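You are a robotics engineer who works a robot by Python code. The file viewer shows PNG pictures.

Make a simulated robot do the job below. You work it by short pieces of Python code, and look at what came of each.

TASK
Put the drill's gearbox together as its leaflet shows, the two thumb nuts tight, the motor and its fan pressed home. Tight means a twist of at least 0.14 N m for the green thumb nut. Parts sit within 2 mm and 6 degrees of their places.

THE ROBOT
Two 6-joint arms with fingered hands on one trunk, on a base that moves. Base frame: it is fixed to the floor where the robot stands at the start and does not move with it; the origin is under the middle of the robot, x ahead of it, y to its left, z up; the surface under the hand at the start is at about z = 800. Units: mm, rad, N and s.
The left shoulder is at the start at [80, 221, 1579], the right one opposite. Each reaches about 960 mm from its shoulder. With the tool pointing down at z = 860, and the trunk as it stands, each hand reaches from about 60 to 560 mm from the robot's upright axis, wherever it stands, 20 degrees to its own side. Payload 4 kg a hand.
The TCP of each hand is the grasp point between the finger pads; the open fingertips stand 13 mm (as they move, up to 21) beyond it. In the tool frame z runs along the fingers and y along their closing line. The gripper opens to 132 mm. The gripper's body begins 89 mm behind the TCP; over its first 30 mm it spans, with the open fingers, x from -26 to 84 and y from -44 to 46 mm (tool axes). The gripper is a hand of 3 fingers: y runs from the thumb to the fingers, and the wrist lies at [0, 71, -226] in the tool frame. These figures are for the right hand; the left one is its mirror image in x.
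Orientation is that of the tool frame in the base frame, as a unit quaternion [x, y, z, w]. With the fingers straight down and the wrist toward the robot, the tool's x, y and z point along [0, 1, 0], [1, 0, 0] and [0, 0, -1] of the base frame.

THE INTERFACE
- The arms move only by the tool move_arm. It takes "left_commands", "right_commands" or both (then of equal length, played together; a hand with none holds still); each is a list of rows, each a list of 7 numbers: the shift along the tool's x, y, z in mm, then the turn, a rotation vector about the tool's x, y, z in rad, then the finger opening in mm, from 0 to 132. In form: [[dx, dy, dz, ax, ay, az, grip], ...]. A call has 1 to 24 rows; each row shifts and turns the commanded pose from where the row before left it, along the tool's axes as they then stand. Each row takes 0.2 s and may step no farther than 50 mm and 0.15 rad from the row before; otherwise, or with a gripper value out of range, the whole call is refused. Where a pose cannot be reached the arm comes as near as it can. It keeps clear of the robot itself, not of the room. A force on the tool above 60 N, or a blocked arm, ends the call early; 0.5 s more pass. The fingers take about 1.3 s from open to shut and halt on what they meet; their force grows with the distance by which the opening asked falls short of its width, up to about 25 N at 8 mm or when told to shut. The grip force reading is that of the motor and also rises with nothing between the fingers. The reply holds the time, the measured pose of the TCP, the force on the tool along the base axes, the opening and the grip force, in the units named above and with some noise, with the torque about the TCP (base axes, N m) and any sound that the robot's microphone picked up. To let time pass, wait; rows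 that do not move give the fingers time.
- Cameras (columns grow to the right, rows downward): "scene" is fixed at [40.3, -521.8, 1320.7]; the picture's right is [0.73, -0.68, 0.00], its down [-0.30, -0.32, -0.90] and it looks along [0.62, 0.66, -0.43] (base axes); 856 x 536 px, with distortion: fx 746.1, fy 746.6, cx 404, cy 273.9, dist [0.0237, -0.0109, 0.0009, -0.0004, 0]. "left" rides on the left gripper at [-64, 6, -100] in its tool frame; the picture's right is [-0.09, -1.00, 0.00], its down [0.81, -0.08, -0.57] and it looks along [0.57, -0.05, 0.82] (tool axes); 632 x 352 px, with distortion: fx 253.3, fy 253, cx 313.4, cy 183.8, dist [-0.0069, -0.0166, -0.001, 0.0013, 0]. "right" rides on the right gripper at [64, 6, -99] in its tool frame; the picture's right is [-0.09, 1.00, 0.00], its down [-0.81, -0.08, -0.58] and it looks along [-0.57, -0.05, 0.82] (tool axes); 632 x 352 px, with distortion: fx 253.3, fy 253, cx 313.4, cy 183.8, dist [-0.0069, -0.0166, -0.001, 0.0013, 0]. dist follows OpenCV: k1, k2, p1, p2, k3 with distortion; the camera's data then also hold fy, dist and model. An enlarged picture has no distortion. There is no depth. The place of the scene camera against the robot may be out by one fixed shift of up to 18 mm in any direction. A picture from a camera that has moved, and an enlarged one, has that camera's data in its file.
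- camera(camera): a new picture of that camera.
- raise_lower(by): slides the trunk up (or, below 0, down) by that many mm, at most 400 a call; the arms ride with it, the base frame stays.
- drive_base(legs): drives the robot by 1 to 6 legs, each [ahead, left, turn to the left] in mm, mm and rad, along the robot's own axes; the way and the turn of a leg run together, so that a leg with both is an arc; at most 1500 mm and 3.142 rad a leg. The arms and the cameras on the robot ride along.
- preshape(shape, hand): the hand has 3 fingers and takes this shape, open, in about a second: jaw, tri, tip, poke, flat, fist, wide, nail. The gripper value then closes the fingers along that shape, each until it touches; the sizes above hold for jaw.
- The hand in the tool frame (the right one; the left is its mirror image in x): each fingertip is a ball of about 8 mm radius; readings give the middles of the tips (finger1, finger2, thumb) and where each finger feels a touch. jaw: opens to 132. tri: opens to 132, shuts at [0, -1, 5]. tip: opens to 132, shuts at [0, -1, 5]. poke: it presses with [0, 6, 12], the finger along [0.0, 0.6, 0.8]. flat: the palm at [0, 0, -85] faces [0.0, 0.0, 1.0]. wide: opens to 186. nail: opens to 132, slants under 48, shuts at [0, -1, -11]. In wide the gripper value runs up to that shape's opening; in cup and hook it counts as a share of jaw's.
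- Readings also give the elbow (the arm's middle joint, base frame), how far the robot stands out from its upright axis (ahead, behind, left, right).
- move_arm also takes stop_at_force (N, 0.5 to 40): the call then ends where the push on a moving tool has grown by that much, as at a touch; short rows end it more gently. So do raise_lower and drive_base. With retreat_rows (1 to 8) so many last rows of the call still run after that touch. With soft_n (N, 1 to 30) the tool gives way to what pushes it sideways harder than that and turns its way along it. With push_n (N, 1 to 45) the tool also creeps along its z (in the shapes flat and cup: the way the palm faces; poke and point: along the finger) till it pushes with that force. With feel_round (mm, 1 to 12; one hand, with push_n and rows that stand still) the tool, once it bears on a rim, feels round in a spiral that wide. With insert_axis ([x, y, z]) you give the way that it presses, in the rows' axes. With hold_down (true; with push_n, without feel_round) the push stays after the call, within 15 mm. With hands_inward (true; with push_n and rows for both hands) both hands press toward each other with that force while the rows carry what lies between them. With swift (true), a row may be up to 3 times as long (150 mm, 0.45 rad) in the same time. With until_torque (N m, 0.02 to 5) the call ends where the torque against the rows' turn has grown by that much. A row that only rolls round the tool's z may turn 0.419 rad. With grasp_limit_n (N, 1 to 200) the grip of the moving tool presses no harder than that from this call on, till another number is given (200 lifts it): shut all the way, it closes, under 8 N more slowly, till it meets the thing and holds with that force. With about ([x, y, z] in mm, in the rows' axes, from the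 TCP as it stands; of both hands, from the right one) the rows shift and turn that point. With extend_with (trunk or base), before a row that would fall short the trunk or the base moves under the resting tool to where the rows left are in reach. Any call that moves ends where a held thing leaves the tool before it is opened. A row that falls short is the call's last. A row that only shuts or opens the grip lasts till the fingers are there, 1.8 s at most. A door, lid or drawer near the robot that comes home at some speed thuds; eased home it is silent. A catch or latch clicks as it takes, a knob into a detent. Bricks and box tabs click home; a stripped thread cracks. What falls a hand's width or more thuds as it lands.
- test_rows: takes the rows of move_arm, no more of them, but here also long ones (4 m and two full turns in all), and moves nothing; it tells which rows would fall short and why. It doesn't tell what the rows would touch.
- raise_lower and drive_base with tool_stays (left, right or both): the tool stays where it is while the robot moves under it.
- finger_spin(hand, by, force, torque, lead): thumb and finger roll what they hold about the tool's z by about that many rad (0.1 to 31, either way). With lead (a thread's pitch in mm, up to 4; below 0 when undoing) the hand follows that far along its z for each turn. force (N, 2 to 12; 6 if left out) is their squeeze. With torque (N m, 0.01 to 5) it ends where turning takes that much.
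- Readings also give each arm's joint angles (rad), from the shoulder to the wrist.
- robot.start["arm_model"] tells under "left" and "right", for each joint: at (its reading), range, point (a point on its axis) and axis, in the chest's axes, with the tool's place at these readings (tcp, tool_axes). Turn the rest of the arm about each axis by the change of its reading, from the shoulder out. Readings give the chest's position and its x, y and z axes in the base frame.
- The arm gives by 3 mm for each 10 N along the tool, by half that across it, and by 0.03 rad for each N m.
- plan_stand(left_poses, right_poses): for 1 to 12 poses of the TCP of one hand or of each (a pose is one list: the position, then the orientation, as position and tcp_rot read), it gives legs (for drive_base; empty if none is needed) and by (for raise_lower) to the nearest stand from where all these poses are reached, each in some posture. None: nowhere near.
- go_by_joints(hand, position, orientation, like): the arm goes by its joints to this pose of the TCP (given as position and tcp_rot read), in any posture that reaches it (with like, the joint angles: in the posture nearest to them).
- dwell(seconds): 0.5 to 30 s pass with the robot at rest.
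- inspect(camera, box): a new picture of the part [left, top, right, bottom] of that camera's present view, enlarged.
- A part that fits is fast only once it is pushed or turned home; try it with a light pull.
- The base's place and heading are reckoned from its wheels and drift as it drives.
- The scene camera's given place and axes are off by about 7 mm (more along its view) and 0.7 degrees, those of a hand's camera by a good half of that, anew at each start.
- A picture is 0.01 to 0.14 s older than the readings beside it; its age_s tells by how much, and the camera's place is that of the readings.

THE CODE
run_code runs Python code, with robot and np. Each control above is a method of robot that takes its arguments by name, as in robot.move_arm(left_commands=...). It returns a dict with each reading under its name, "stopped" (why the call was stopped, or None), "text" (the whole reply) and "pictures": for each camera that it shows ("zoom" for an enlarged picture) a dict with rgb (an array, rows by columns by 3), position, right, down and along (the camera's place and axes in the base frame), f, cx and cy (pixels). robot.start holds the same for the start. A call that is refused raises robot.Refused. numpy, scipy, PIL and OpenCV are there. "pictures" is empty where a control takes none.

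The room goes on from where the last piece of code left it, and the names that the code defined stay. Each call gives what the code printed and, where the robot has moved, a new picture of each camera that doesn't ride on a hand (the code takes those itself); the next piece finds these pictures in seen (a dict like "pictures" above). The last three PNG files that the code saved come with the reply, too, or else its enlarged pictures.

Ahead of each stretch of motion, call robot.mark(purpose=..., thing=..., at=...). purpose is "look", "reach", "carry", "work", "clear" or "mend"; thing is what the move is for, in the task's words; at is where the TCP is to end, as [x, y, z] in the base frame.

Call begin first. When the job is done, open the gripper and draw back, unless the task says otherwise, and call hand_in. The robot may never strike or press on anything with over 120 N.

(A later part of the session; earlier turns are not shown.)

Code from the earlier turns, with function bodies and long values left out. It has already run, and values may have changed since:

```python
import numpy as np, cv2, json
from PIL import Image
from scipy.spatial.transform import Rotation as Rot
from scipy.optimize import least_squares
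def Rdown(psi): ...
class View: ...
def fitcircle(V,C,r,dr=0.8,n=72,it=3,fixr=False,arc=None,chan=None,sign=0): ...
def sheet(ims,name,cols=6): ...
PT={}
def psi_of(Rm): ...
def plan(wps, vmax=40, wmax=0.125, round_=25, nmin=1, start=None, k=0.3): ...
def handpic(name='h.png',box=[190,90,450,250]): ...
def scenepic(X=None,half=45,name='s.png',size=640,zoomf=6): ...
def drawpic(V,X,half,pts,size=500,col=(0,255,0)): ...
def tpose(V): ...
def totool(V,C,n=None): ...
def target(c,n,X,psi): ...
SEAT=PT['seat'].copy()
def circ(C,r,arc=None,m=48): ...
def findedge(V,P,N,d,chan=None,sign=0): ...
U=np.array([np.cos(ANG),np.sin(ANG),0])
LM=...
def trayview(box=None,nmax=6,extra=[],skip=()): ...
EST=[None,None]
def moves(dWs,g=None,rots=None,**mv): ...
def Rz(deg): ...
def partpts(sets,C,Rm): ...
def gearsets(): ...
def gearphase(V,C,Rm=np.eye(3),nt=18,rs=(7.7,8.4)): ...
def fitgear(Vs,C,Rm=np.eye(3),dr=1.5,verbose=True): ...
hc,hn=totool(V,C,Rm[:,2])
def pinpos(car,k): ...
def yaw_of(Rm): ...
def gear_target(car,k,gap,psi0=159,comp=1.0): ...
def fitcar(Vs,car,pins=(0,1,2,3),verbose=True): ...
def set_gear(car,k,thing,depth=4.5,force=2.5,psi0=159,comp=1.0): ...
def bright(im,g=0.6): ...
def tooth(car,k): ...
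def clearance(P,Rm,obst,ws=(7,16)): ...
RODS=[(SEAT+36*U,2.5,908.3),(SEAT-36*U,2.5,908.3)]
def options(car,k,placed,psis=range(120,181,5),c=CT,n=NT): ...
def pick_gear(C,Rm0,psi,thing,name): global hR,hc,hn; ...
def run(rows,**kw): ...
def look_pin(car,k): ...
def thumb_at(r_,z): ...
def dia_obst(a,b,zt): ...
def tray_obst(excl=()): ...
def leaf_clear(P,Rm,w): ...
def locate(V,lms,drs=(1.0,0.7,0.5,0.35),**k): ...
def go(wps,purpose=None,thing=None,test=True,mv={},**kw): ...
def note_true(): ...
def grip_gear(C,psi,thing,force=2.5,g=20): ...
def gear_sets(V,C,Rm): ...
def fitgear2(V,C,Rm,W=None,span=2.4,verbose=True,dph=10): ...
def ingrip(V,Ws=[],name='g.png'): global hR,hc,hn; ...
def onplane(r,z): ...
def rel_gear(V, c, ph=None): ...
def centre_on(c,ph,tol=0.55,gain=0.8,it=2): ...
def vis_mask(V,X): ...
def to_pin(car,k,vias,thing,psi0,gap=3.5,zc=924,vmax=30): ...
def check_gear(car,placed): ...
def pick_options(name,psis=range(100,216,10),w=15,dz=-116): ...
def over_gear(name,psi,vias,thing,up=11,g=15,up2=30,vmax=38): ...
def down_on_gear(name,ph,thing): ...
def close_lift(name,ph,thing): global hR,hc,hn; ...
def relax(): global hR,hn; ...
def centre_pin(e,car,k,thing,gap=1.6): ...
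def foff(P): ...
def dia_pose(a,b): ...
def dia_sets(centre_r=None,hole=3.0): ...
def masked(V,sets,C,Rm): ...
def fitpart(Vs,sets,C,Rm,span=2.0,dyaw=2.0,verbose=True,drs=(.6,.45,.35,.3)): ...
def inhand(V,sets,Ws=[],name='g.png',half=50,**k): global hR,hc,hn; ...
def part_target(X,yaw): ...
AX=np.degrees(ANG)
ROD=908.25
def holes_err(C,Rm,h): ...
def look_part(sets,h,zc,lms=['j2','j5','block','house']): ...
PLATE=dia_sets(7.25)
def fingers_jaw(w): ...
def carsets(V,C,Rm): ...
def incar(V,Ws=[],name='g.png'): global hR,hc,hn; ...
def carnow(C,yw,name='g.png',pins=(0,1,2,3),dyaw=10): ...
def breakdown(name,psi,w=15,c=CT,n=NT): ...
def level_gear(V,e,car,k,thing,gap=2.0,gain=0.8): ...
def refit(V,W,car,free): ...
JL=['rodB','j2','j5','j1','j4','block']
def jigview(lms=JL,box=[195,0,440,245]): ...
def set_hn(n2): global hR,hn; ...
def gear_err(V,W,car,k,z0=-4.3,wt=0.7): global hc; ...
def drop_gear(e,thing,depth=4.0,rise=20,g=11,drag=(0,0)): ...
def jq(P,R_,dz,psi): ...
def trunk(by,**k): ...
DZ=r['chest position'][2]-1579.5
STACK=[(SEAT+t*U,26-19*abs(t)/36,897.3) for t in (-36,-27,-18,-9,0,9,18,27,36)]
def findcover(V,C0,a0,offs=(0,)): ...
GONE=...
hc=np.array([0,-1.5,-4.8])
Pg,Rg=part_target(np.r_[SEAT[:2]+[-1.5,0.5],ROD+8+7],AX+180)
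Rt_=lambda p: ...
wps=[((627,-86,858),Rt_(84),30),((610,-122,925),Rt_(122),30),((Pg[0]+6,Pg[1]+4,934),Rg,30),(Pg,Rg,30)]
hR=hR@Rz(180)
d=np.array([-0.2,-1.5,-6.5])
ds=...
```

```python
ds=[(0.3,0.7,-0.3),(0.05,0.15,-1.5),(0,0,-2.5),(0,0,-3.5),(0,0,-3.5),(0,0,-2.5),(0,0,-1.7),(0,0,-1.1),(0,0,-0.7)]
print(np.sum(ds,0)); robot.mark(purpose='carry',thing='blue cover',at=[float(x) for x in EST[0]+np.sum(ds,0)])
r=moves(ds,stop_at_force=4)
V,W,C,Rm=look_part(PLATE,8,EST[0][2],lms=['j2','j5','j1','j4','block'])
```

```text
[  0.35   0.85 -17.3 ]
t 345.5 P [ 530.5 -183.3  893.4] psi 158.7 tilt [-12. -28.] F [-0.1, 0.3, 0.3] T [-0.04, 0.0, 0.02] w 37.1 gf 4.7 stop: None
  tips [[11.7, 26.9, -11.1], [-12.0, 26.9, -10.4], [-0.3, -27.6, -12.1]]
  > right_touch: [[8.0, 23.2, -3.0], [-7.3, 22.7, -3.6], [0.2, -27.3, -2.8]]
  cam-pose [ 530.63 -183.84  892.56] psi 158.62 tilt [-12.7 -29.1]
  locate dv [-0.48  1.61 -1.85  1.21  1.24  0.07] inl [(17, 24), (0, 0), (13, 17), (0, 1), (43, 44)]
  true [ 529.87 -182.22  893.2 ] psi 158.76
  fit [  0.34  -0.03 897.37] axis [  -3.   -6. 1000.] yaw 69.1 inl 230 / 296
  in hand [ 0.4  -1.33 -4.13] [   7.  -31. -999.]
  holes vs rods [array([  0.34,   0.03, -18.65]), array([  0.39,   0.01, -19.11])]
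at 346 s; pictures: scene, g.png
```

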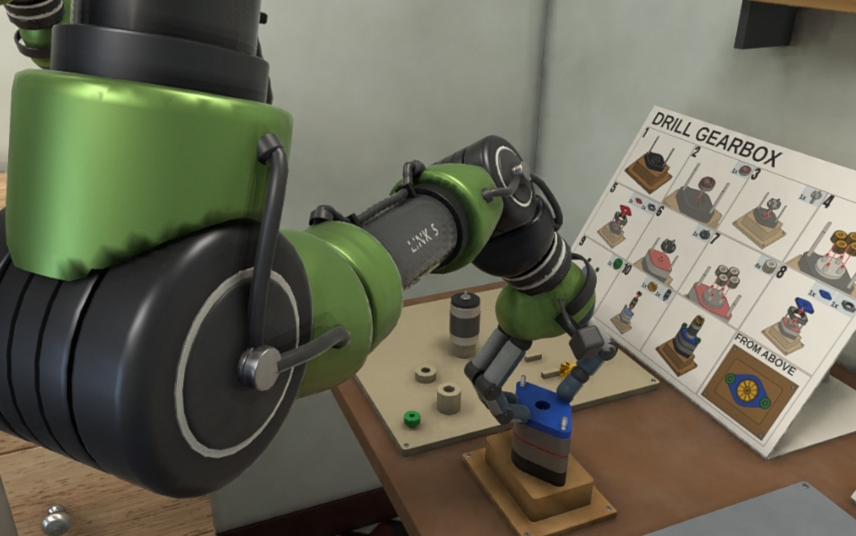

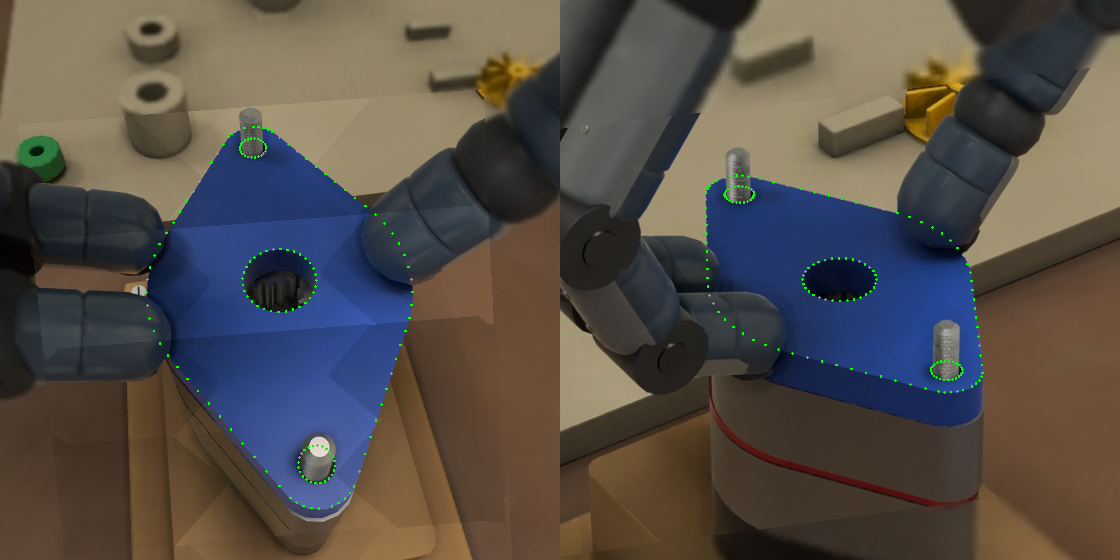

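```python
robot.mark(purpose='clear',thing='blue cover',at=[float(x) for x in EST[0]+[0,0,30]])
r=moves([(0,0,0),(0,0,0.5),(0,0,3),(0,0,8),(0,0,11),(0,0,7.5)],g=46)
V=jigview(JL); handpic(); W=scenepic(np.r_[SEAT[:2],895],50)
C,Rm=fitpart([V,W],PLATE,np.r_[SEAT[:2],897.3],Rz(AX)); COVER=C.copy()
NC=np.array([-0.2,2.4,-14.4]); NN=np.array([0,0,-1.])
for name in ('nut1','nut2'):
    out=[]
    for psi in range(90,201,10):
        Pg,Rg=target(NC,NN,PT[name],psi)
        out.append((psi,round(float(clearance(Pg,Rg,tray_obst([name]),(12,25))),1),round(float(leaf_clear(Pg,Rg,25))),float(jq(Pg,Rg,DZ,psi)[2])))
    print(name,out)
bright(Image.fromarray(V.pic(np.r_[(SEAT+36*U)[:2],902],9,600)[0]),0.8).save('g.png')
```

```text
t 347.8 P [ 528.  -182.1  923.1] psi 158.7 tilt [-11. -30.] F [0.4, -0.1, 0.4] T [0.03, 0.02, 0.0] w 45.1 gf 0.1 stop: None
  tips [[11.5, 31.1, -10.9], [-12.2, 31.1, -9.7], [0.1, -31.4, -12.3]]
  cam-pose [ 528.65 -183.47  924.51] psi 158.63 tilt [-13.1 -28.5]
  locate dv [-1.8  -0.19 -2.29  0.69  0.29  1.75] inl [(32, 32), (19, 24), (3, 3), (24, 24), (0, 0), (42, 48)]
  true [ 528.74 -181.93  923.33] psi 158.73
  fit [  0.04  -0.01 897.29] axis [  -1.   -3. 1000.] yaw 69.1 inl 228 / 320
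nut1 [(90, 17.4, 33, 0.18), (100, 15.1, 29, 0.3), (110, 12.5, 24, 0.47), (120, 8.7, 17, 0.49), (130, 3.9, 13, 0.49), (140, -0.8, 9, 0.8), (150, -3.3, 7, 0.86), (160, -3.6, 6, 0.89), (170, -3.1, 7, 0.65), (180, -2.1, 9, 0.35), (190, -3.4, 13, 0.01), (200, -3.6, 18, 0.06)]
nut2 [(90, 21.8, 265, 0.15), (100, 24.6, 260, 0.22), (110, 24.8, 255, 0.3), (120, 18.7, 249, 0.39), (130, 12.6, 244, 0.4), (140, 5.5, 241, 0.59), (150, -1.7, 238, 0.71), (160, -8.4, 238, 0.83), (170, -9.8, 239, 0.89), (180, -9.8, 241, 0.87), (190, -7.4, 245, 0.78), (200, -0.5, 250, 0.51)]
at 348 s; pictures: scene, h.png, s.png, g.png
```

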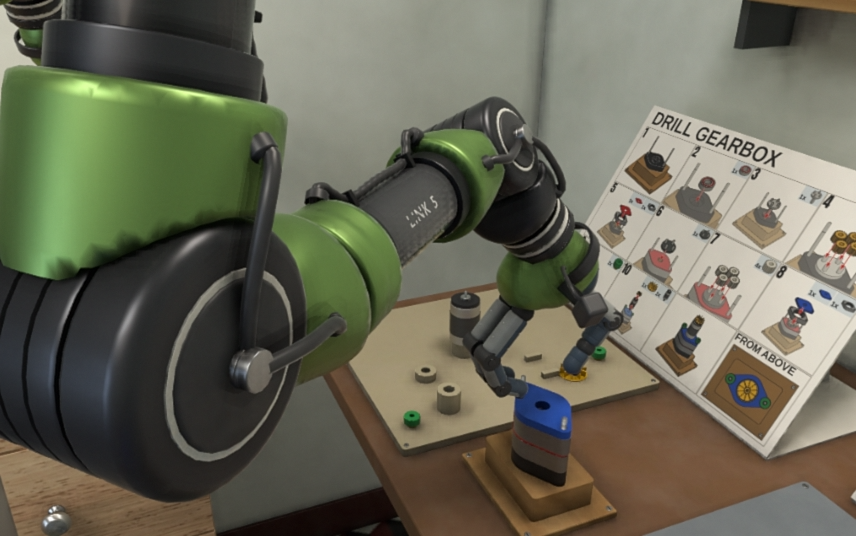

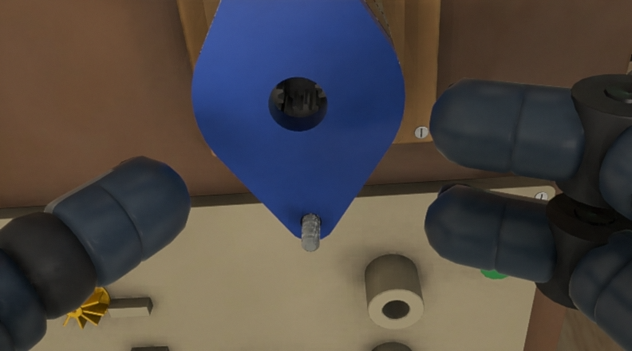

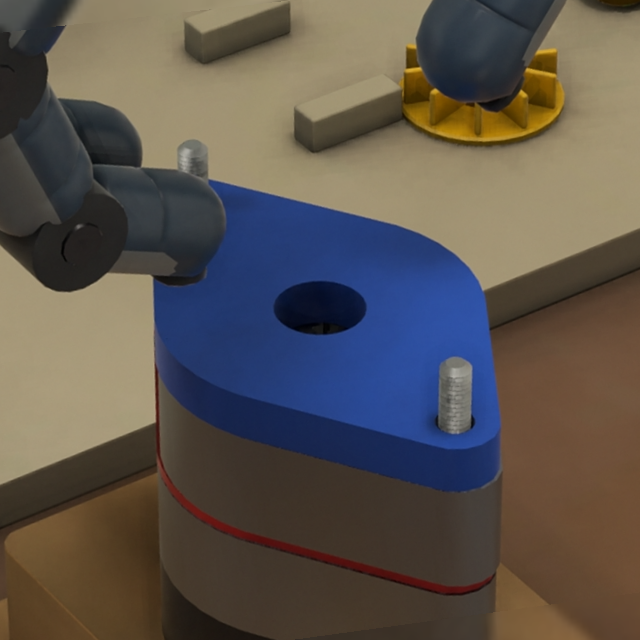

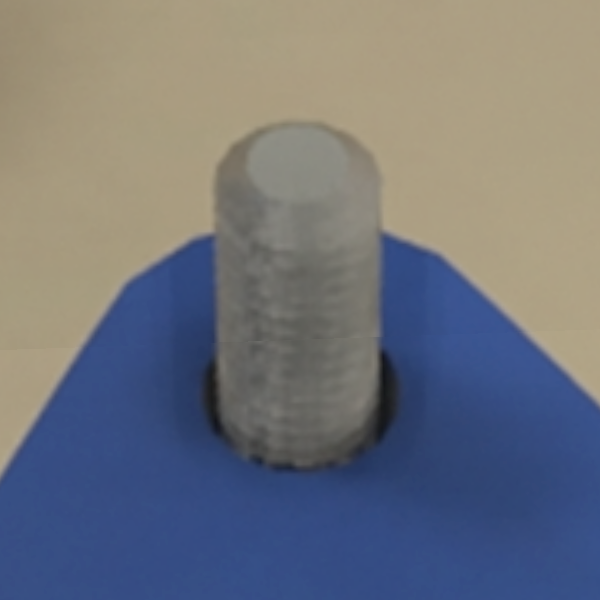

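```python
Pg,Rg=target(NC,NN,PT['nut2'],120)
wps=[((512,-125,920),Rdown(145),30),(Pg+[0,-8,55],Rg,25),(Pg+[0,0,21],Rg,25)]
rows,out=plan(wps,start=tuple(EST),vmax=30,round_=18)
print(min(clearance(P_,R_,tray_obst(['nut2'])+RODS+STACK,(25,46)) for P_,R_ in out))
r=go(wps,'reach','green thumb nut',vmax=30,round_=18)
V=trayview([272,115,362,190],skip=['nut2']); handpic()
c1=fitcircle(V,PT['nut2'],2.7,2.4); c2=fitcircle(V,c1[0],9.4,1.0); print(c1,c2,totool(V,c1[0]))
bright(Image.fromarray(V.pic(PT['nut2']-[0,0,4],15,600)[0]),0.7).save('g.png')
```

```text
12.00794986160718
t 350.1 P [498.7 -37.5 828.9] psi 120.0 tilt [-1.  2.] F [0.6, -0.1, 0.8] T [-0.01, 0.0, 0.03] w 25.6 gf 0.0 stop: None
  tips [[12.2, 20.9, -11.1], [-12.0, 19.6, -11.0], [0.0, -21.4, -12.7]]
  cam-pose [500.12 -39.67 829.4 ] psi 119.90 tilt [0.6 2. ]
  lm ['s4', 's3']
  locate dv [-1.38  0.39  0.33  1.31  0.54 -0.48] inl [(15, 32), (0, 0)]
  true [499.84 -38.31 830.19] psi 119.90
(array([501.09, -36.67, 821.61]), np.float64(2.905508637381742), 0.037858020968983025) (array([500.95, -36.72, 821.61]), np.float64(9.041887865631704), 0.10436203137880423) [-1.91  0.78  8.58]
at 350 s; pictures: scene, h.png, g.png
```

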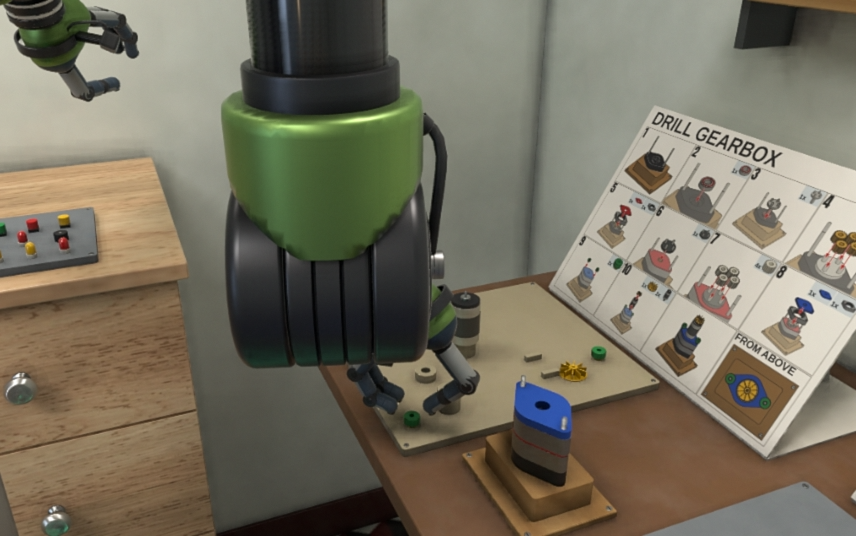

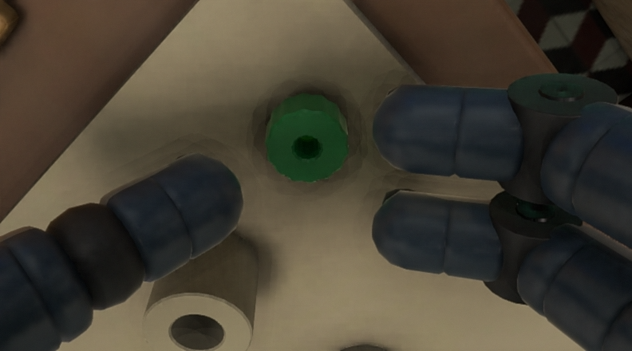

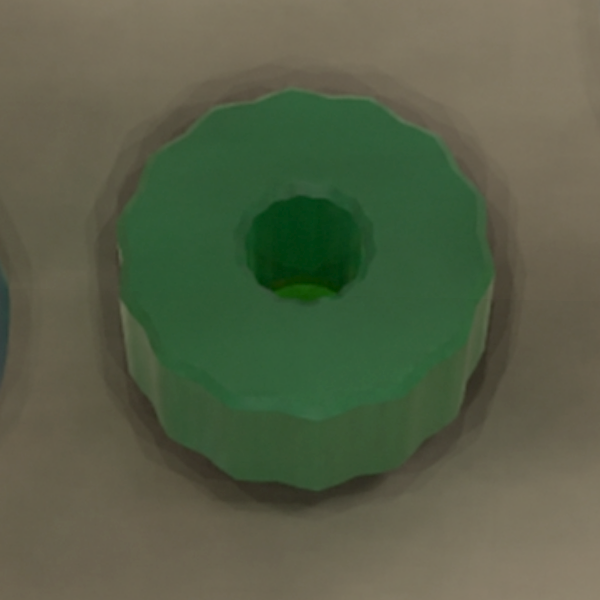

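```python
NC=np.array([-0.2,2.6,-14.6]); NUT2=np.array([500.6,-36.8,821.6])
EST[0]=NUT2-EST[1]@np.array([-1.35,0.8,7.7]); d=NUT2-(EST[0]+EST[1]@NC)+[0,0,1.0]; print(d)
robot.mark(purpose='reach',thing='green thumb nut',at=[float(x) for x in EST[0]+d])
r=moves([d*[.45,.45,.17],d*[.4,.4,.23],d*[.1,.1,.23],d*[0,0,.2],d*[0,0,.11],d*[0,0,.06]],stop_at_force=2.5)
V=View('right').grab([262,140,372,250]); handpic(box=[200,120,440,255])
th=np.linspace(0,2*np.pi,56,endpoint=False)
def nutfit(V,C,n=(0,0,1.),dr=1.5):
    c,r_,e=fitcircle(V,C,2.95,dr); c2,r2,e2=fitcircle(V,c,9.1,0.8); print('  hole',np.round(c,2),'r %.2f e %.2f'%(r_,e),'rim',np.round(c2,2),'r %.2f e %.2f'%(r2,e2)); return c,r_,c2,r2
c,r_,c2,r2=nutfit(V,NUT2,dr=2.4); print(totool(V,c),totool(V,c2))
```

```text
[  1.87  -0.95 -21.3 ]
t 351.8 P [503.  -40.7 809.5] psi 120.1 tilt [1. 2.] F [-0.2, 0.8, 0.5] T [0.01, -0.01, 0.0] w 25.8 gf 0.0 stop: None
  tips [[12.2, 20.9, -11.1], [-12.0, 19.6, -11.0], [-0.7, -22.0, -11.9]]
  cam-pose [502.16 -40.83 807.17] psi 120.13 tilt [0.8 2.6]
  hole [498.75 -38.05 821.6 ] r 2.83 e 0.03 rim [498.67 -38.08 821.6 ] r 8.78 e 0.08
[  1.58   4.14 -14.42] [  1.67   4.16 -14.42]
at 352 s; pictures: scene, h.png
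```

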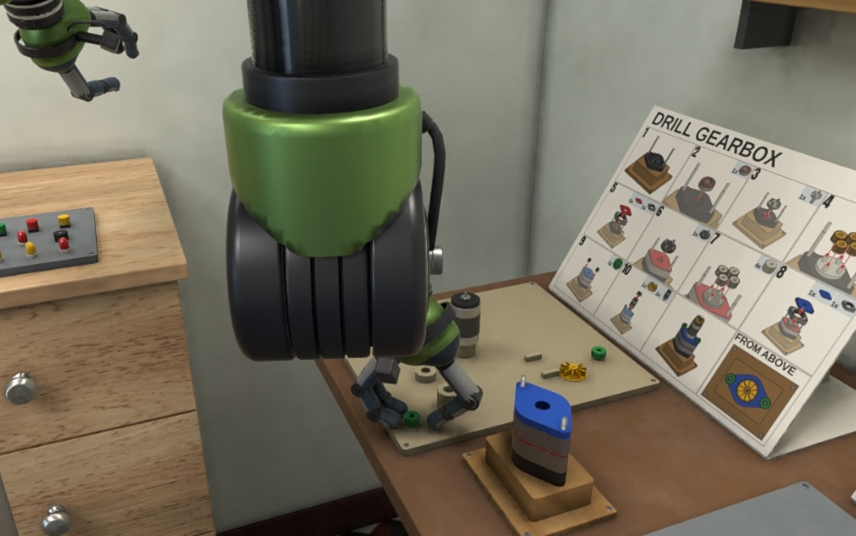

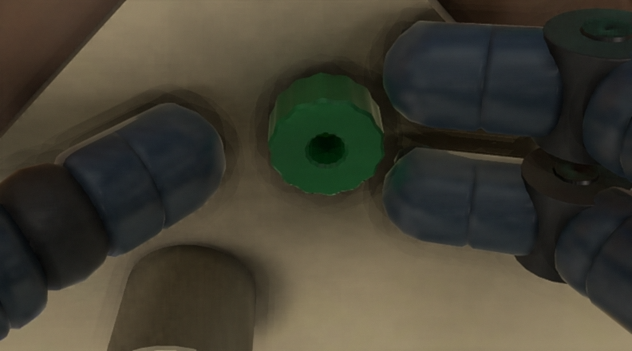

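```python
d=EST[1]@np.array([0.55,1.5,0.8])
r=moves([d*.6,d*.4,(0,0,0),(0,0,0),(0,0,0)],push_n=2)
V=View('right').grab([262,140,372,250]); c,r_,c2,r2=nutfit(V,NUT2,dr=2.4); print(totool(V,c),totool(V,c2))
handpic(box=[200,120,440,255])
```

```text
t 353.0 P [500.8 -39.7 808.2] psi 120.1 tilt [-2. -1.] F [-0.3, -1.1, 2.9] T [-0.04, 0.02, 0.02] w 24.8 gf 0.2 stop: None
  tips [[12.2, 20.9, -11.1], [-12.0, 19.6, -11.0], [-0.2, -20.9, -12.3]]
  > right_mean force: [0.25, -1.41, 3.21]
  > right_touch: [-, -, [-0.2, -20.2, -2.5]]
  cam-pose [502.92 -40.32 808.25] psi 120.02 tilt [-1.1  0.4]
  hole [501.58 -37.93 821.6 ] r 2.88 e 0.04 rim [501.47 -37.95 821.6 ] r 8.94 e 0.09
[ -0.02   2.73 -13.36] [  0.08   2.77 -13.36]
at 353 s; pictures: scene, h.png
```

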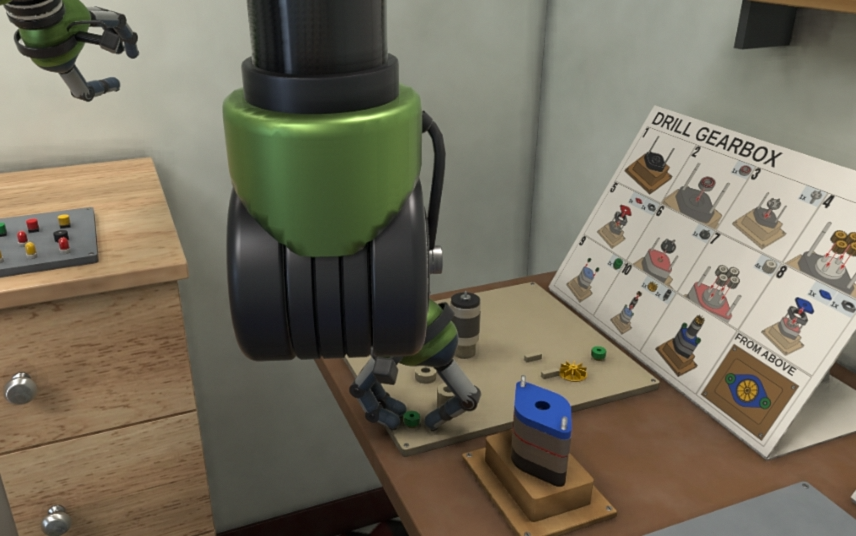

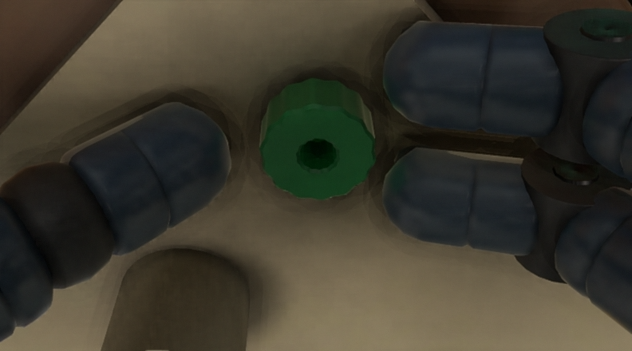

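```python
W=View('scene'); W.grab3(PT['nut2'],14,dz=10); W.grab3(PT['nut1'],14,dz=10)
ims=[]
for nm in ('nut2','nut1'):
    c,r_,e=fitcircle(W,PT[nm],2.9,1.5); c2,r2,e2=fitcircle(W,c,9.0,0.9); print(nm,c,r_,e,c2,r2,e2)
    pts=np.concatenate([circ(c,9.0)[0],circ(c-[0,0,7],9.0)[0],circ(np.r_[c[:2],809],6.0)[0]])
    ims.append(bright(drawpic(W,c-[0,0,5],14,pts,600,col=(255,0,0)),0.7))
sheet(ims,'g.png')
```

```text
nut2 [500.3  -36.81 821.61] 2.750477732999217 0.050014592719779705 [500.12 -36.69 821.61] 9.051549735784404 0.08852799152656315
nut1 [763.02 -98.39 821.61] 2.7344693637179494 0.07061723734399661 [762.96 -98.36 821.61] 9.074167636161492 0.10700661097034647
at 353 s; pictures: g.png
```

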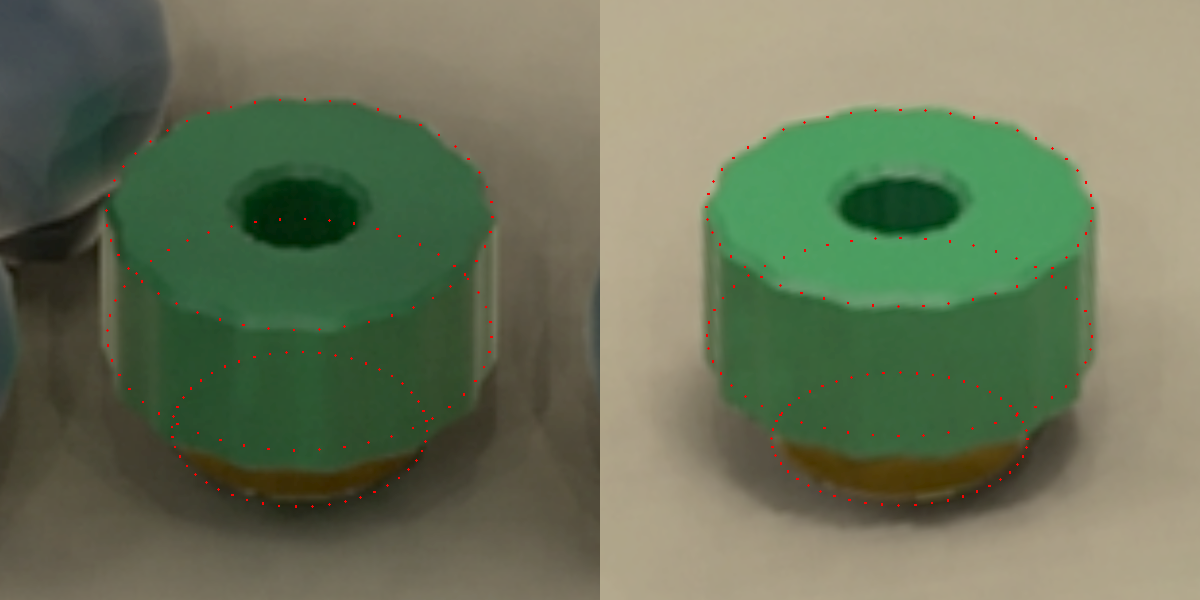

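```python
r=run([[0,0,0,0,0,0,0]],grasp_limit_n=5,push_n=2); GONE.add('nut2')
robot.mark(purpose='carry',thing='green thumb nut',at=[float(x) for x in EST[0]+[0,0,16]])
r=moves([(0,0,2),(0,0,3),(0,0,5),(0,0,6)])
V=View('right').grab([262,140,372,250]); handpic(box=[200,120,440,255]); W=scenepic(EST[0]+[0,0,10],25)
```

```text
t 354.3 P [501.7 -39.4 807.5] psi 120.1 tilt [1. 2.] F [-0.5, 0.0, -0.6] T [-0.04, 0.0, -0.01] w 10.3 gf 4.7 stop: None
  tips [[12.1, 13.6, -10.6], [-12.0, 13.5, -10.1], [0.1, -13.1, -13.1]]
  > right_touch: [[6.6, 7.5, -10.9], [-6.3, 8.3, -11.1], [0.4, -5.8, -12.4]]
  cam-pose [502.93 -41.25 806.19] psi 119.97 tilt [0.1 3.6]
t 355.6 P [502.6 -40.  824.4] psi 120.1 tilt [2. 1.] F [-0.8, 0.4, 0.6] T [-0.02, -0.01, -0.02] w 10.1 gf 5.1 stop: None
  tips [[12.1, 13.6, -10.6], [-12.0, 13.5, -10.1], [0.1, -13.1, -13.1]]
  > right_touch: [[7.3, 8.3, -10.3], [-5.3, 8.0, -11.5], [-0.3, -6.5, -11.4]]
  cam-pose [502.78 -41.04 822.37] psi 120.02 tilt [2.7 1.8]
at 356 s; pictures: scene, h.png, s.png
```

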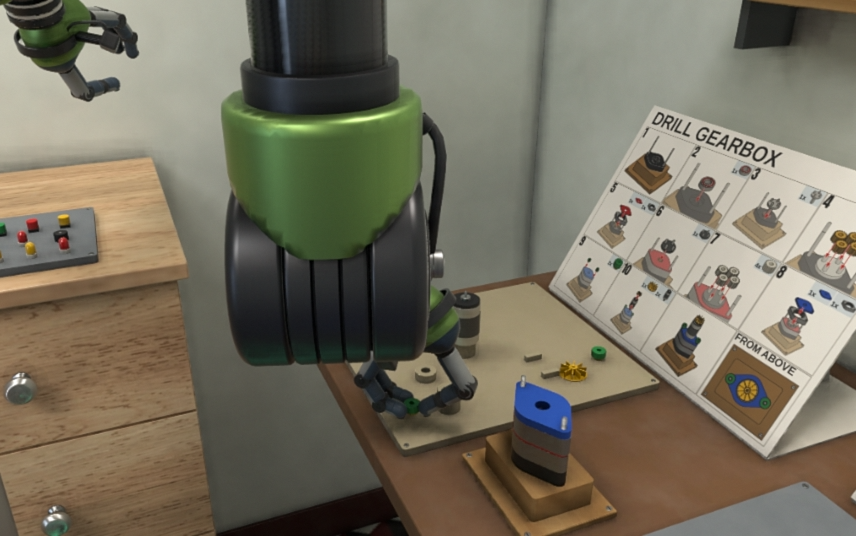

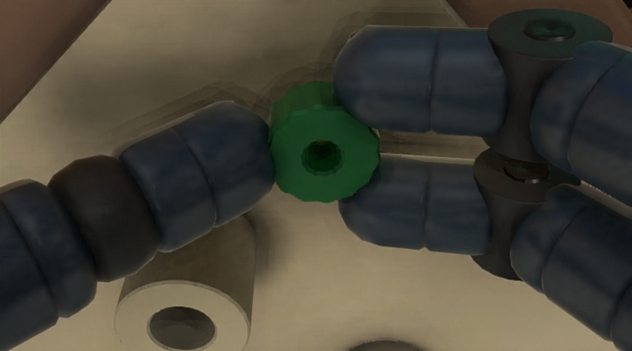

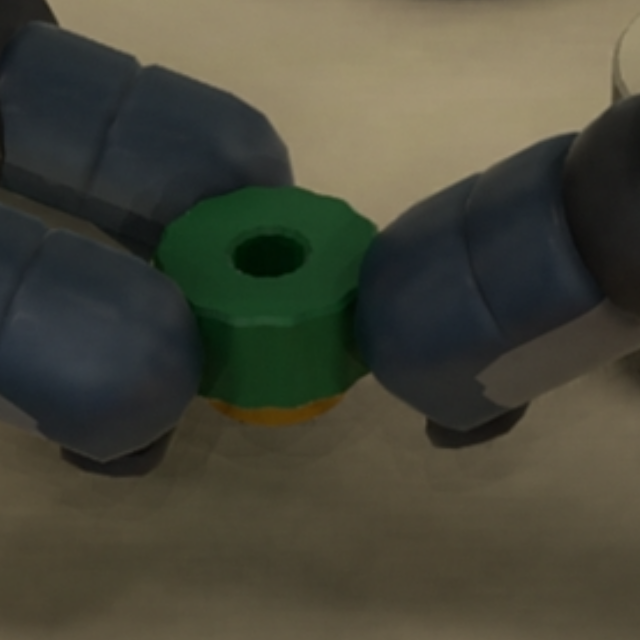

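```python
def lobes(z,Ro=9.3,Ri=8.85,m=3,arc=None):
    P=[];N=[]
    for k in range(28):
        a0,a1=k*np.pi/14,(k+1)*np.pi/14; r0,r1=(Ro,Ri) if k%2==0 else (Ri,Ro)
        A=np.array([r0*np.cos(a0),r0*np.sin(a0),z]); B=np.array([r1*np.cos(a1),r1*np.sin(a1),z]); t=(B-A)/np.linalg.norm(B-A)
        for s_ in np.linspace(0.25,0.75,m): P.append(A+(B-A)*s_); N.append([t[1],-t[0],0])
    return np.array(P),np.array(N)
def nutsets(V,C,Rm):
    o=Rm.T@(V.pose()[0]-C); t=o[:2]/np.linalg.norm(o[:2]); out=[]
    P,N=lobes(-0.3,m=2); m=(P[:,:2]@t)<2.5; out.append((P[m],N[m],None,0))
    P,N=lobes(-7.7,m=2); m=(P[:,:2]@t)>2.5; out.append((P[m],N[m],None,0))
    P,N=circ((0,0,-0.5),2.8,m=32); m=(P[:,:2]@t)<0.5; out.append((P[m],N[m],None,0))
    if V.cam=='scene':
        P,N=circ((0,0,-12),5.8,m=48); m=(P[:,:2]@t)>4; out.append((P[m],N[m],None,0))
    return masked(V,out,C,Rm)
def fitmulti(VS_,C,Rm,drs=(.8,.6,.45,.35),prior=None,wn=0.05):
    # VS_: list of (view, sets-function)
    C=np.array(C,float)
    for k,d in enumerate(drs):
        data=[]
        for V,fs in VS_:
            for P,N,chan,sg in fs(V,C,Rm):
                E,w=findedge(V,C+P@Rm.T,N@Rm.T,d,chan,sg); data.append((V.pose()[0],E,w,P,N))
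        def f(x):
            R2=Rot.from_rotvec(x[3:]).as_matrix()@Rm; c=C+x[:3]; res=[]
            for o,E,w,P,N in data:
                o2=(o-c)@R2; D=(E-o)@R2; Q=o2+D*((P[:,2]-o2[2])/D[:,2])[:,None]; res.append(w*((Q-P)*N).sum(1))
            return np.concatenate(res+[x[:3]*0.003,x[3:]*wn])
        s=least_squares(f,np.zeros(6),loss='cauchy',f_scale=(0.25,0.15,0.1,0.08,0.08)[k],x_scale=[1,1,1,.03,.03,.03])
        C=C+s.x[:3]; Rm=Rot.from_rotvec(s.x[3:]).as_matrix()@Rm
    w=np.concatenate([d_[2] for d_ in data]); inl=(np.abs(s.fun[:-6])<0.12)&(w>0.4)
    return C,Rm,int(inl.sum()),len(w)
def innut(V,Ws=[],name='g.png'):
    global hc,hn,hR
    Pt,Rt=tpose(V); C0=Pt+Rt@hc; c=fitcircle(V,C0,2.9,1.8)[0]; c=fitcircle(V,c,9.0,0.8)[0]; best=None
    for ph in np.arange(0,25.7,4.3):
        out=fitmulti([(X_,nutsets) for X_ in [V]+Ws],c,Rt@hR@Rz(ph))
        if best is None or out[2]>best[2]: best=out
    C,Rm=best[:2]; hc,hR=Rt.T@(C-Pt),Rt.T@Rm; hn=hR[:,2]
    print('  nut',np.round(C,2),'axis',np.round(Rm[:,2]*1000),'inl',best[2:],'in hand',hc,np.round(hn*1000))
    sheet([bright(drawpic(X_,C-[0,0,5],15,partpts(nutsets(X_,C,Rm),C,Rm),520,col=(255,0,0)),0.7) for X_ in [V]+Ws],name); return C,Rm
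hc=np.array([-0.3,3.2,-14.0]); hR=EST[1].T@Rz(0)
C,Rm=innut(V)
```

```text
nut [499.96 -38.67 838.94] axis [ 35.  49. 998.] inl (40, 65) in hand [  1.26   3.52 -16.56] [ -55.   28. -998.]
at 356 s; pictures: g.png
```

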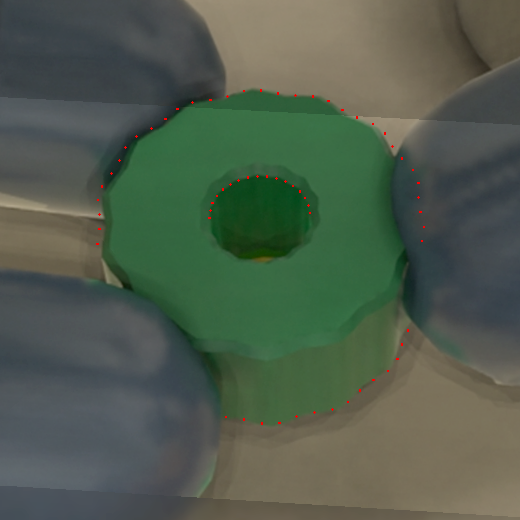

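```python
hc=np.array([-0.3,3.3,-14.2]); set_hn([0,0.03,-1])
RA=np.r_[(SEAT+36*U)[:2],ROD]; RBt=np.r_[(SEAT-36*U)[:2],ROD]
LM['cover']=(COVER+PLATE[0][0]@Rz(69.1).T,PLATE[0][1]@Rz(69.1).T,None,0)
LM['chole']=circ(COVER,np.linalg.norm(PLATE[3][0][0]),m=32)+(None,0); print(np.linalg.norm(PLATE[3][0][0]))
Rg=Rdown(166); Pg=RA+[0,0,12.2+6.5]-Rg@hc
wps=[((505,-55,875),Rdown(130),0),((530,-118,926),Rdown(160),0),((Pg[0]-1,Pg[1],925),Rg,0),(Pg-[1.5,0,0],Rg,0)]
r=go(wps,'carry','green thumb nut',vmax=26,round_=14)
JL2=['cover','chole','block','j1','j4']
V=jigview(JL2); W=scenepic(RA+[0,0,8],24); handpic()
C,Rm=innut(V,[W]); print('bottom vs rod',C-12.2*Rm[:,2]-RA)
```

```text
7.25
t 358.2 P [ 544.4 -148.4  913.7] psi 166.2 tilt [-2. -1.] F [0.0, 0.1, 0.1] T [-0.02, -0.01, 0.0] w 10.1 gf 5.0 stop: None
  tips [[12.1, 13.6, -10.6], [-12.0, 13.5, -10.1], [0.1, -13.1, -13.1]]
  > right_touch: [[7.3, 8.6, -10.9], [-5.7, 9.1, -11.3], [0.7, -6.1, -12.3]]
  cam-pose [ 546.98 -149.63  913.04] psi 166.13 tilt [-0. -2.]
  locate dv [-0.29  1.39 -0.18  0.96  0.53  0.33] inl [(40, 46), (32, 32), (3, 12), (24, 24), (24, 24)]
  true [ 546.14 -148.65  913.09] psi 166.18
  nut [ 542.55 -148.69  928.38] axis [-18. -38. 999.] inl (65, 119) in hand [  0.88   3.46 -15.29] [  40.    8. -999.]
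bottom vs rod [-0.59  1.14  7.94]
at 358 s; pictures: scene, s.png, h.png, g.png
```

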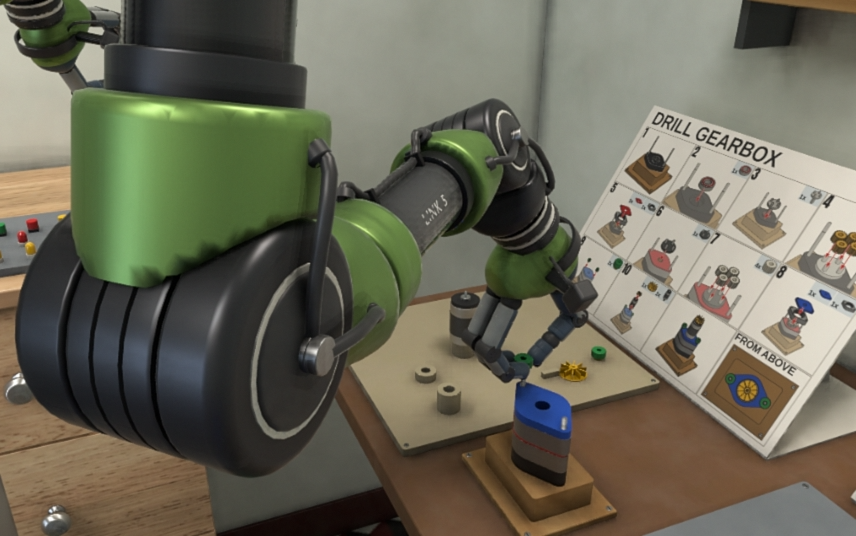

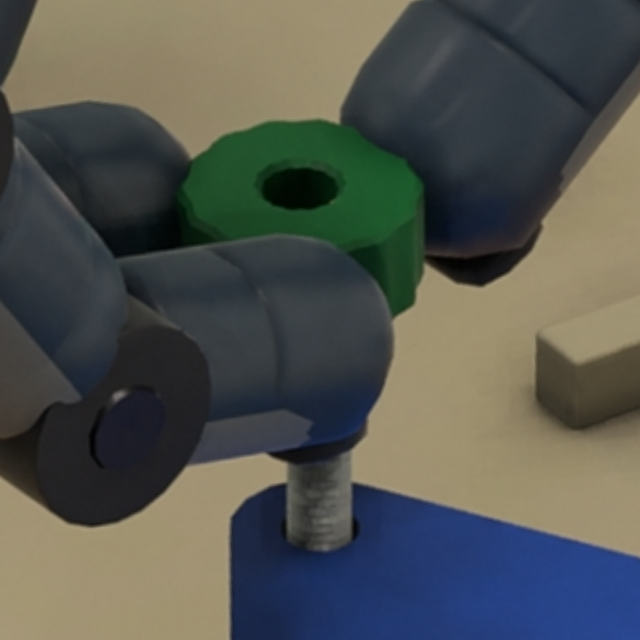

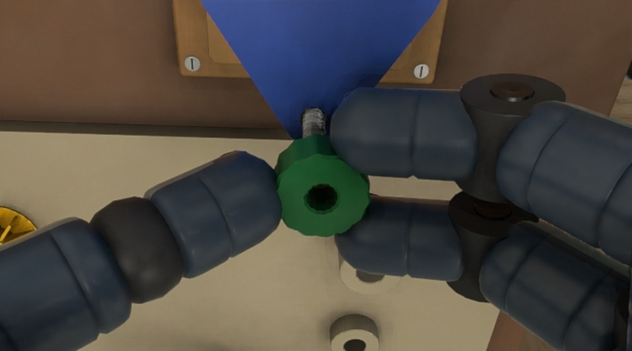

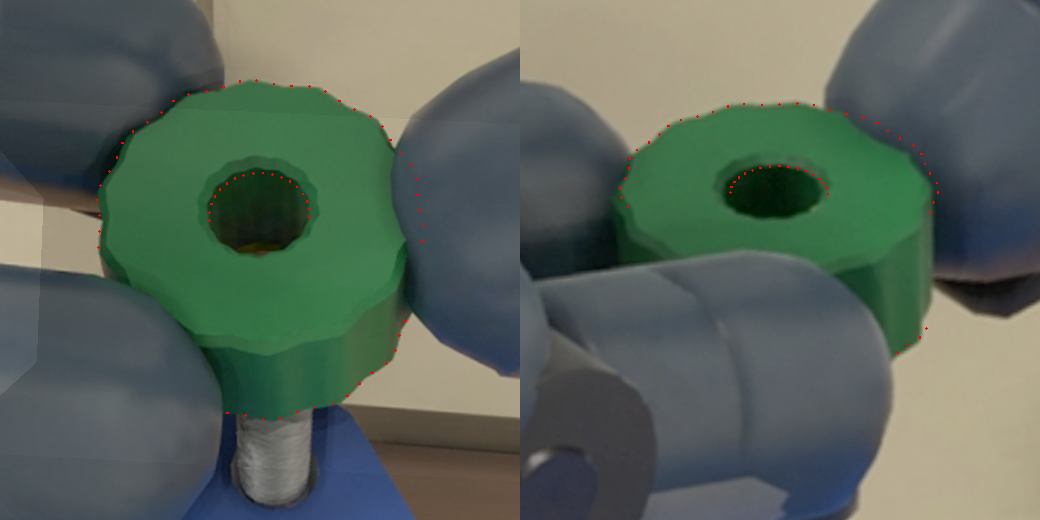

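```python
d=np.array([0.7,-0.85,-6.0]); robot.mark(purpose='carry',thing='green thumb nut',at=[float(x) for x in EST[0]+d])
r=moves([d*[.5,.5,.3],d*[.4,.4,.4],d*[.1,.1,.3]])
V=jigview(JL2); W=scenepic(RA+[0,0,6],24)
C,Rm=innut(V,[W]); print('top vs rod',C-RA,'bottom vs rod',C-12.2*Rm[:,2]-RA)
```

```text
t 359.1 P [ 547.2 -149.3  907.1] psi 166.1 tilt [-2. -1.] F [-0.3, 0.1, 0.3] T [0.0, 0.0, 0.01] w 9.8 gf 4.5 stop: None
  tips [[12.1, 13.6, -10.6], [-11.8, 12.0, -11.1], [0.1, -13.1, -13.1]]
  > right_touch: [[6.9, 8.0, -10.7], [-5.8, 8.0, -11.1], [1.2, -6.0, -11.4]]
  cam-pose [ 547.4  -150.68  907.22] psi 166.07 tilt [ 0.7 -3.7]
  locate dv [0.49 1.39 0.12 0.87 0.73 0.92] inl [(39, 43), (30, 32), (2, 10), (24, 24), (22, 24)]
  true [ 546.79 -149.33  906.86] psi 166.11
  nut [ 543.24 -149.    922.41] axis [ -10.   24. 1000.] inl (63, 120) in hand [  0.52   3.49 -15.55] [  -22.    14. -1000.]
top vs rod [-0.11  0.38 14.16] bottom vs rod [0.01 0.08 1.96]
at 359 s; pictures: scene, s.png, g.png
```

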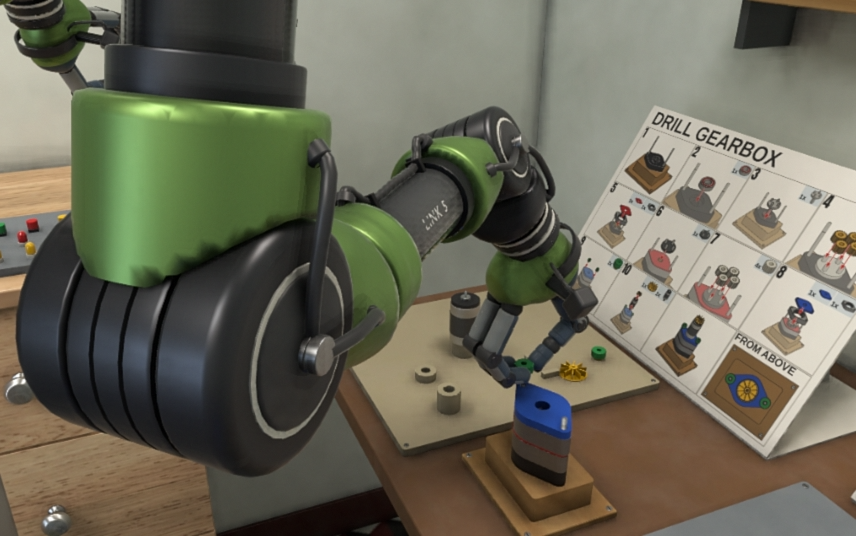

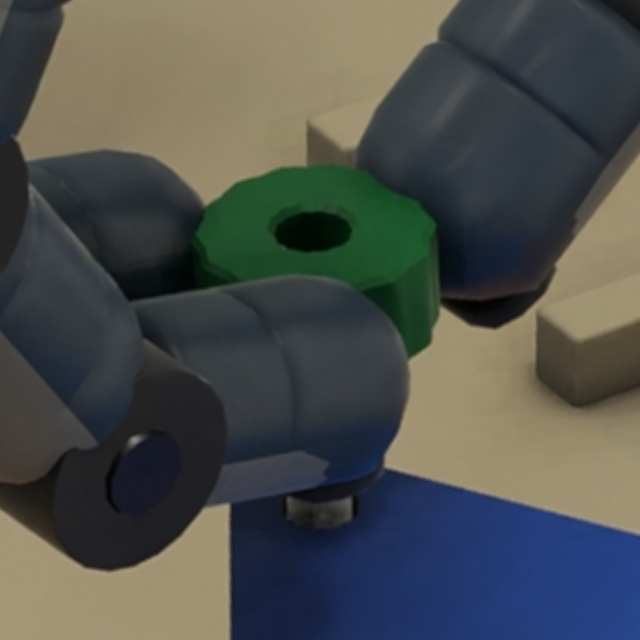

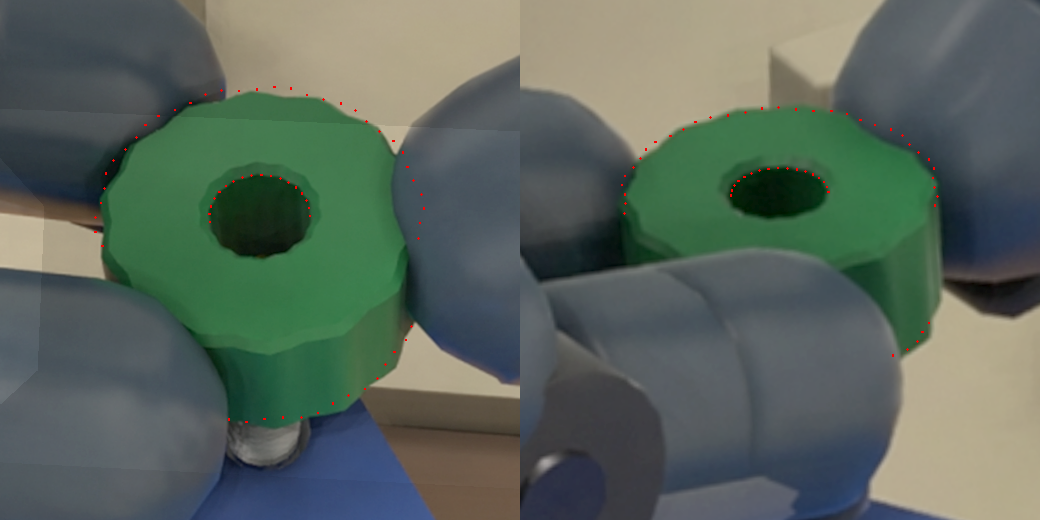

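```python
robot.mark(purpose='carry',thing='green thumb nut',at=[float(x) for x in EST[0]+[0,0,-4]])
r=moves([(0,-0.1,-0.8),(0,-0.1,-0.8)]+[(0,0,0)]*4,push_n=2)
V=jigview(JL2); W=scenepic(RA+[0,0,6],24)
C,Rm=innut(V,[W]); print('top vs rod',C-RA,'bottom vs rod',C-12.2*Rm[:,2]-RA)
```

```text
t 360.8 P [ 547.2 -149.4  900.9] psi 166.1 tilt [-2. -1.] F [1.0, -0.1, -0.3] T [0.0, 0.03, 0.0] w 9.8 gf 4.7 stop: None
  tips [[12.1, 13.6, -10.6], [-11.8, 12.0, -11.1], [0.1, -13.1, -13.1]]
  > right_mean force: [-0.17, -0.29, -0.21]
  > right_touch: [[7.5, 7.8, -10.8], [-5.6, 7.7, -11.2], [1.2, -6.1, -11.8]]
  cam-pose [ 547.24 -150.93  901.3 ] psi 166.04 tilt [ 0.4 -3.8]
  locate dv [-0.09  1.39  0.01  1.09  0.98  0.53] inl [(39, 40), (31, 32), (2, 14), (18, 24), (23, 24)]
  true [ 546.43 -149.47  901.44] psi 166.09
  nut [ 542.86 -149.29  916.64] axis [-30.  27. 999.] inl (66, 121) in hand [  0.66   3.47 -15.22] [ -21.   34. -999.]
top vs rod [-0.49  0.09  8.39] bottom vs rod [-0.12 -0.25 -3.8 ]
at 361 s; pictures: scene, s.png, g.png
```

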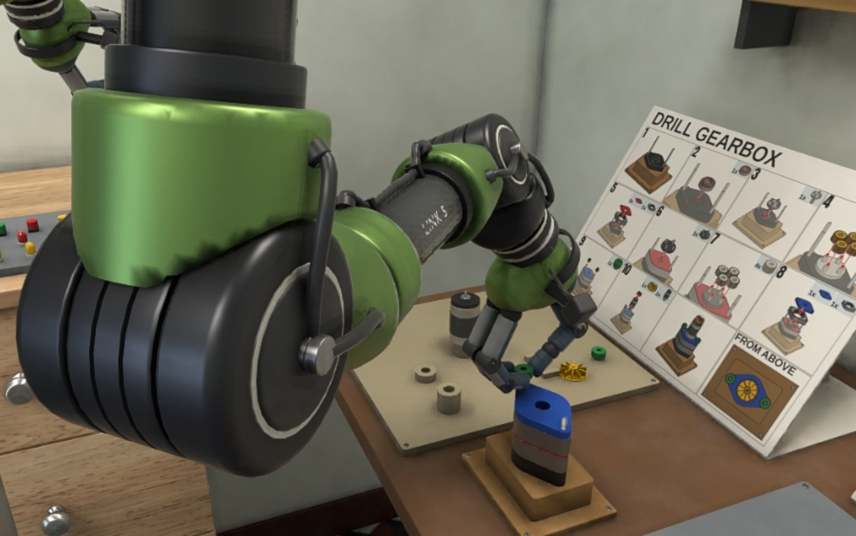

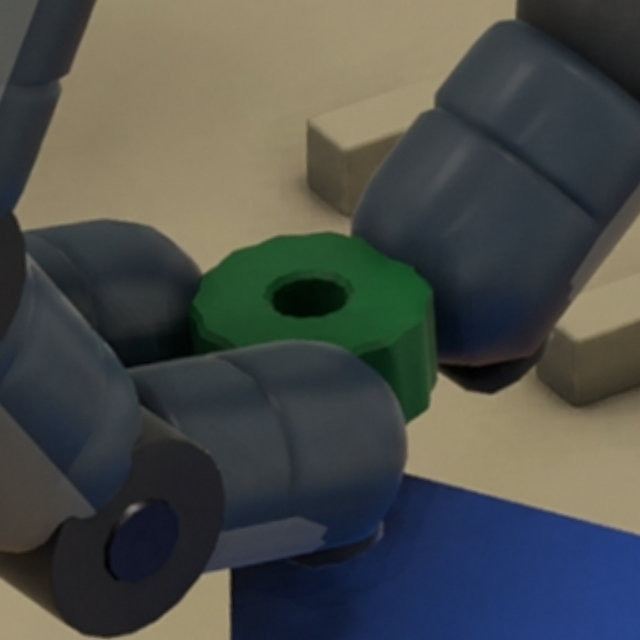

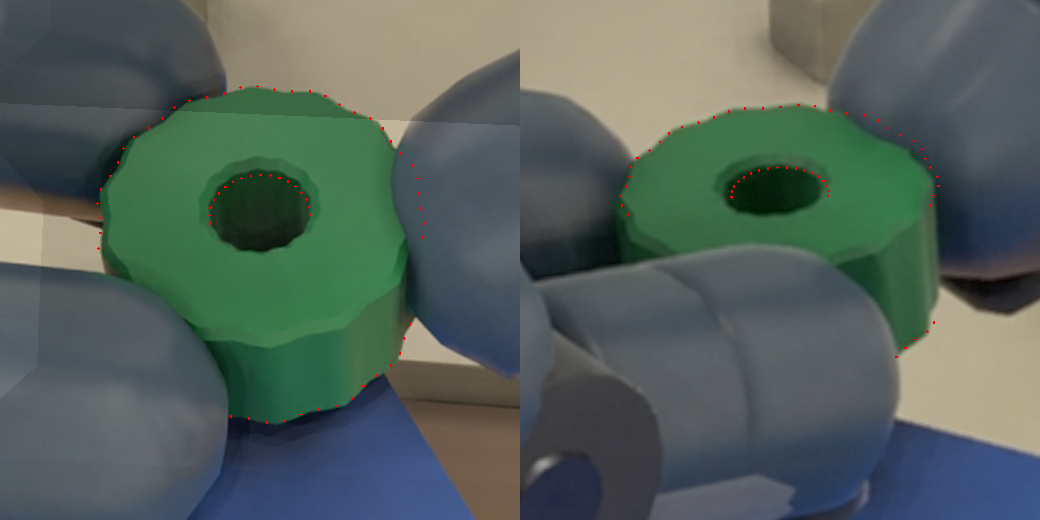

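```python
r=moves([(0,0,-0.7),(0,0,-0.7)]+[(0,0,0)]*5,push_n=2)
V=jigview(JL2); W=scenepic(RA+[0,0,2],24)
C,Rm=innut(V,[W]); print('top vs rod',C-RA,'bottom vs rod',C-12.2*Rm[:,2]-RA)
```

```text
t 362.4 P [ 546.9 -150.1  896.8] psi 166.1 tilt [-2. -1.] F [-0.6, 0.7, 1.8] T [0.01, 0.03, -0.02] w 9.9 gf 5.0 stop: None
  tips [[12.1, 13.6, -10.6], [-11.8, 12.0, -11.1], [0.1, -13.1, -13.1]]
  > right_mean force: [-0.65, 0.13, 1.63]
  > right_touch: [[6.9, 7.2, -11.1], [-5.2, 8.4, -11.1], [0.9, -5.9, -13.6]]
  cam-pose [ 547.39 -151.59  897.81] psi 166.14 tilt [-0.6 -2.3]
  locate dv [-1.21 -0.49  0.17  1.25  0.84  0.74] inl [(39, 39), (31, 32), (2, 10), (12, 13), (24, 24)]
  true [ 546.66 -150.04  897.75] psi 166.11
  nut [ 543.28 -149.38  913.49] axis [  -1.   31. 1000.] inl (70, 120) in hand [  0.16   3.4  -15.75] [  -31.     6. -1000.]
top vs rod [-0.07 -0.    5.24] bottom vs rod [-0.06 -0.38 -6.95]
at 362 s; pictures: scene, s.png, g.png
```

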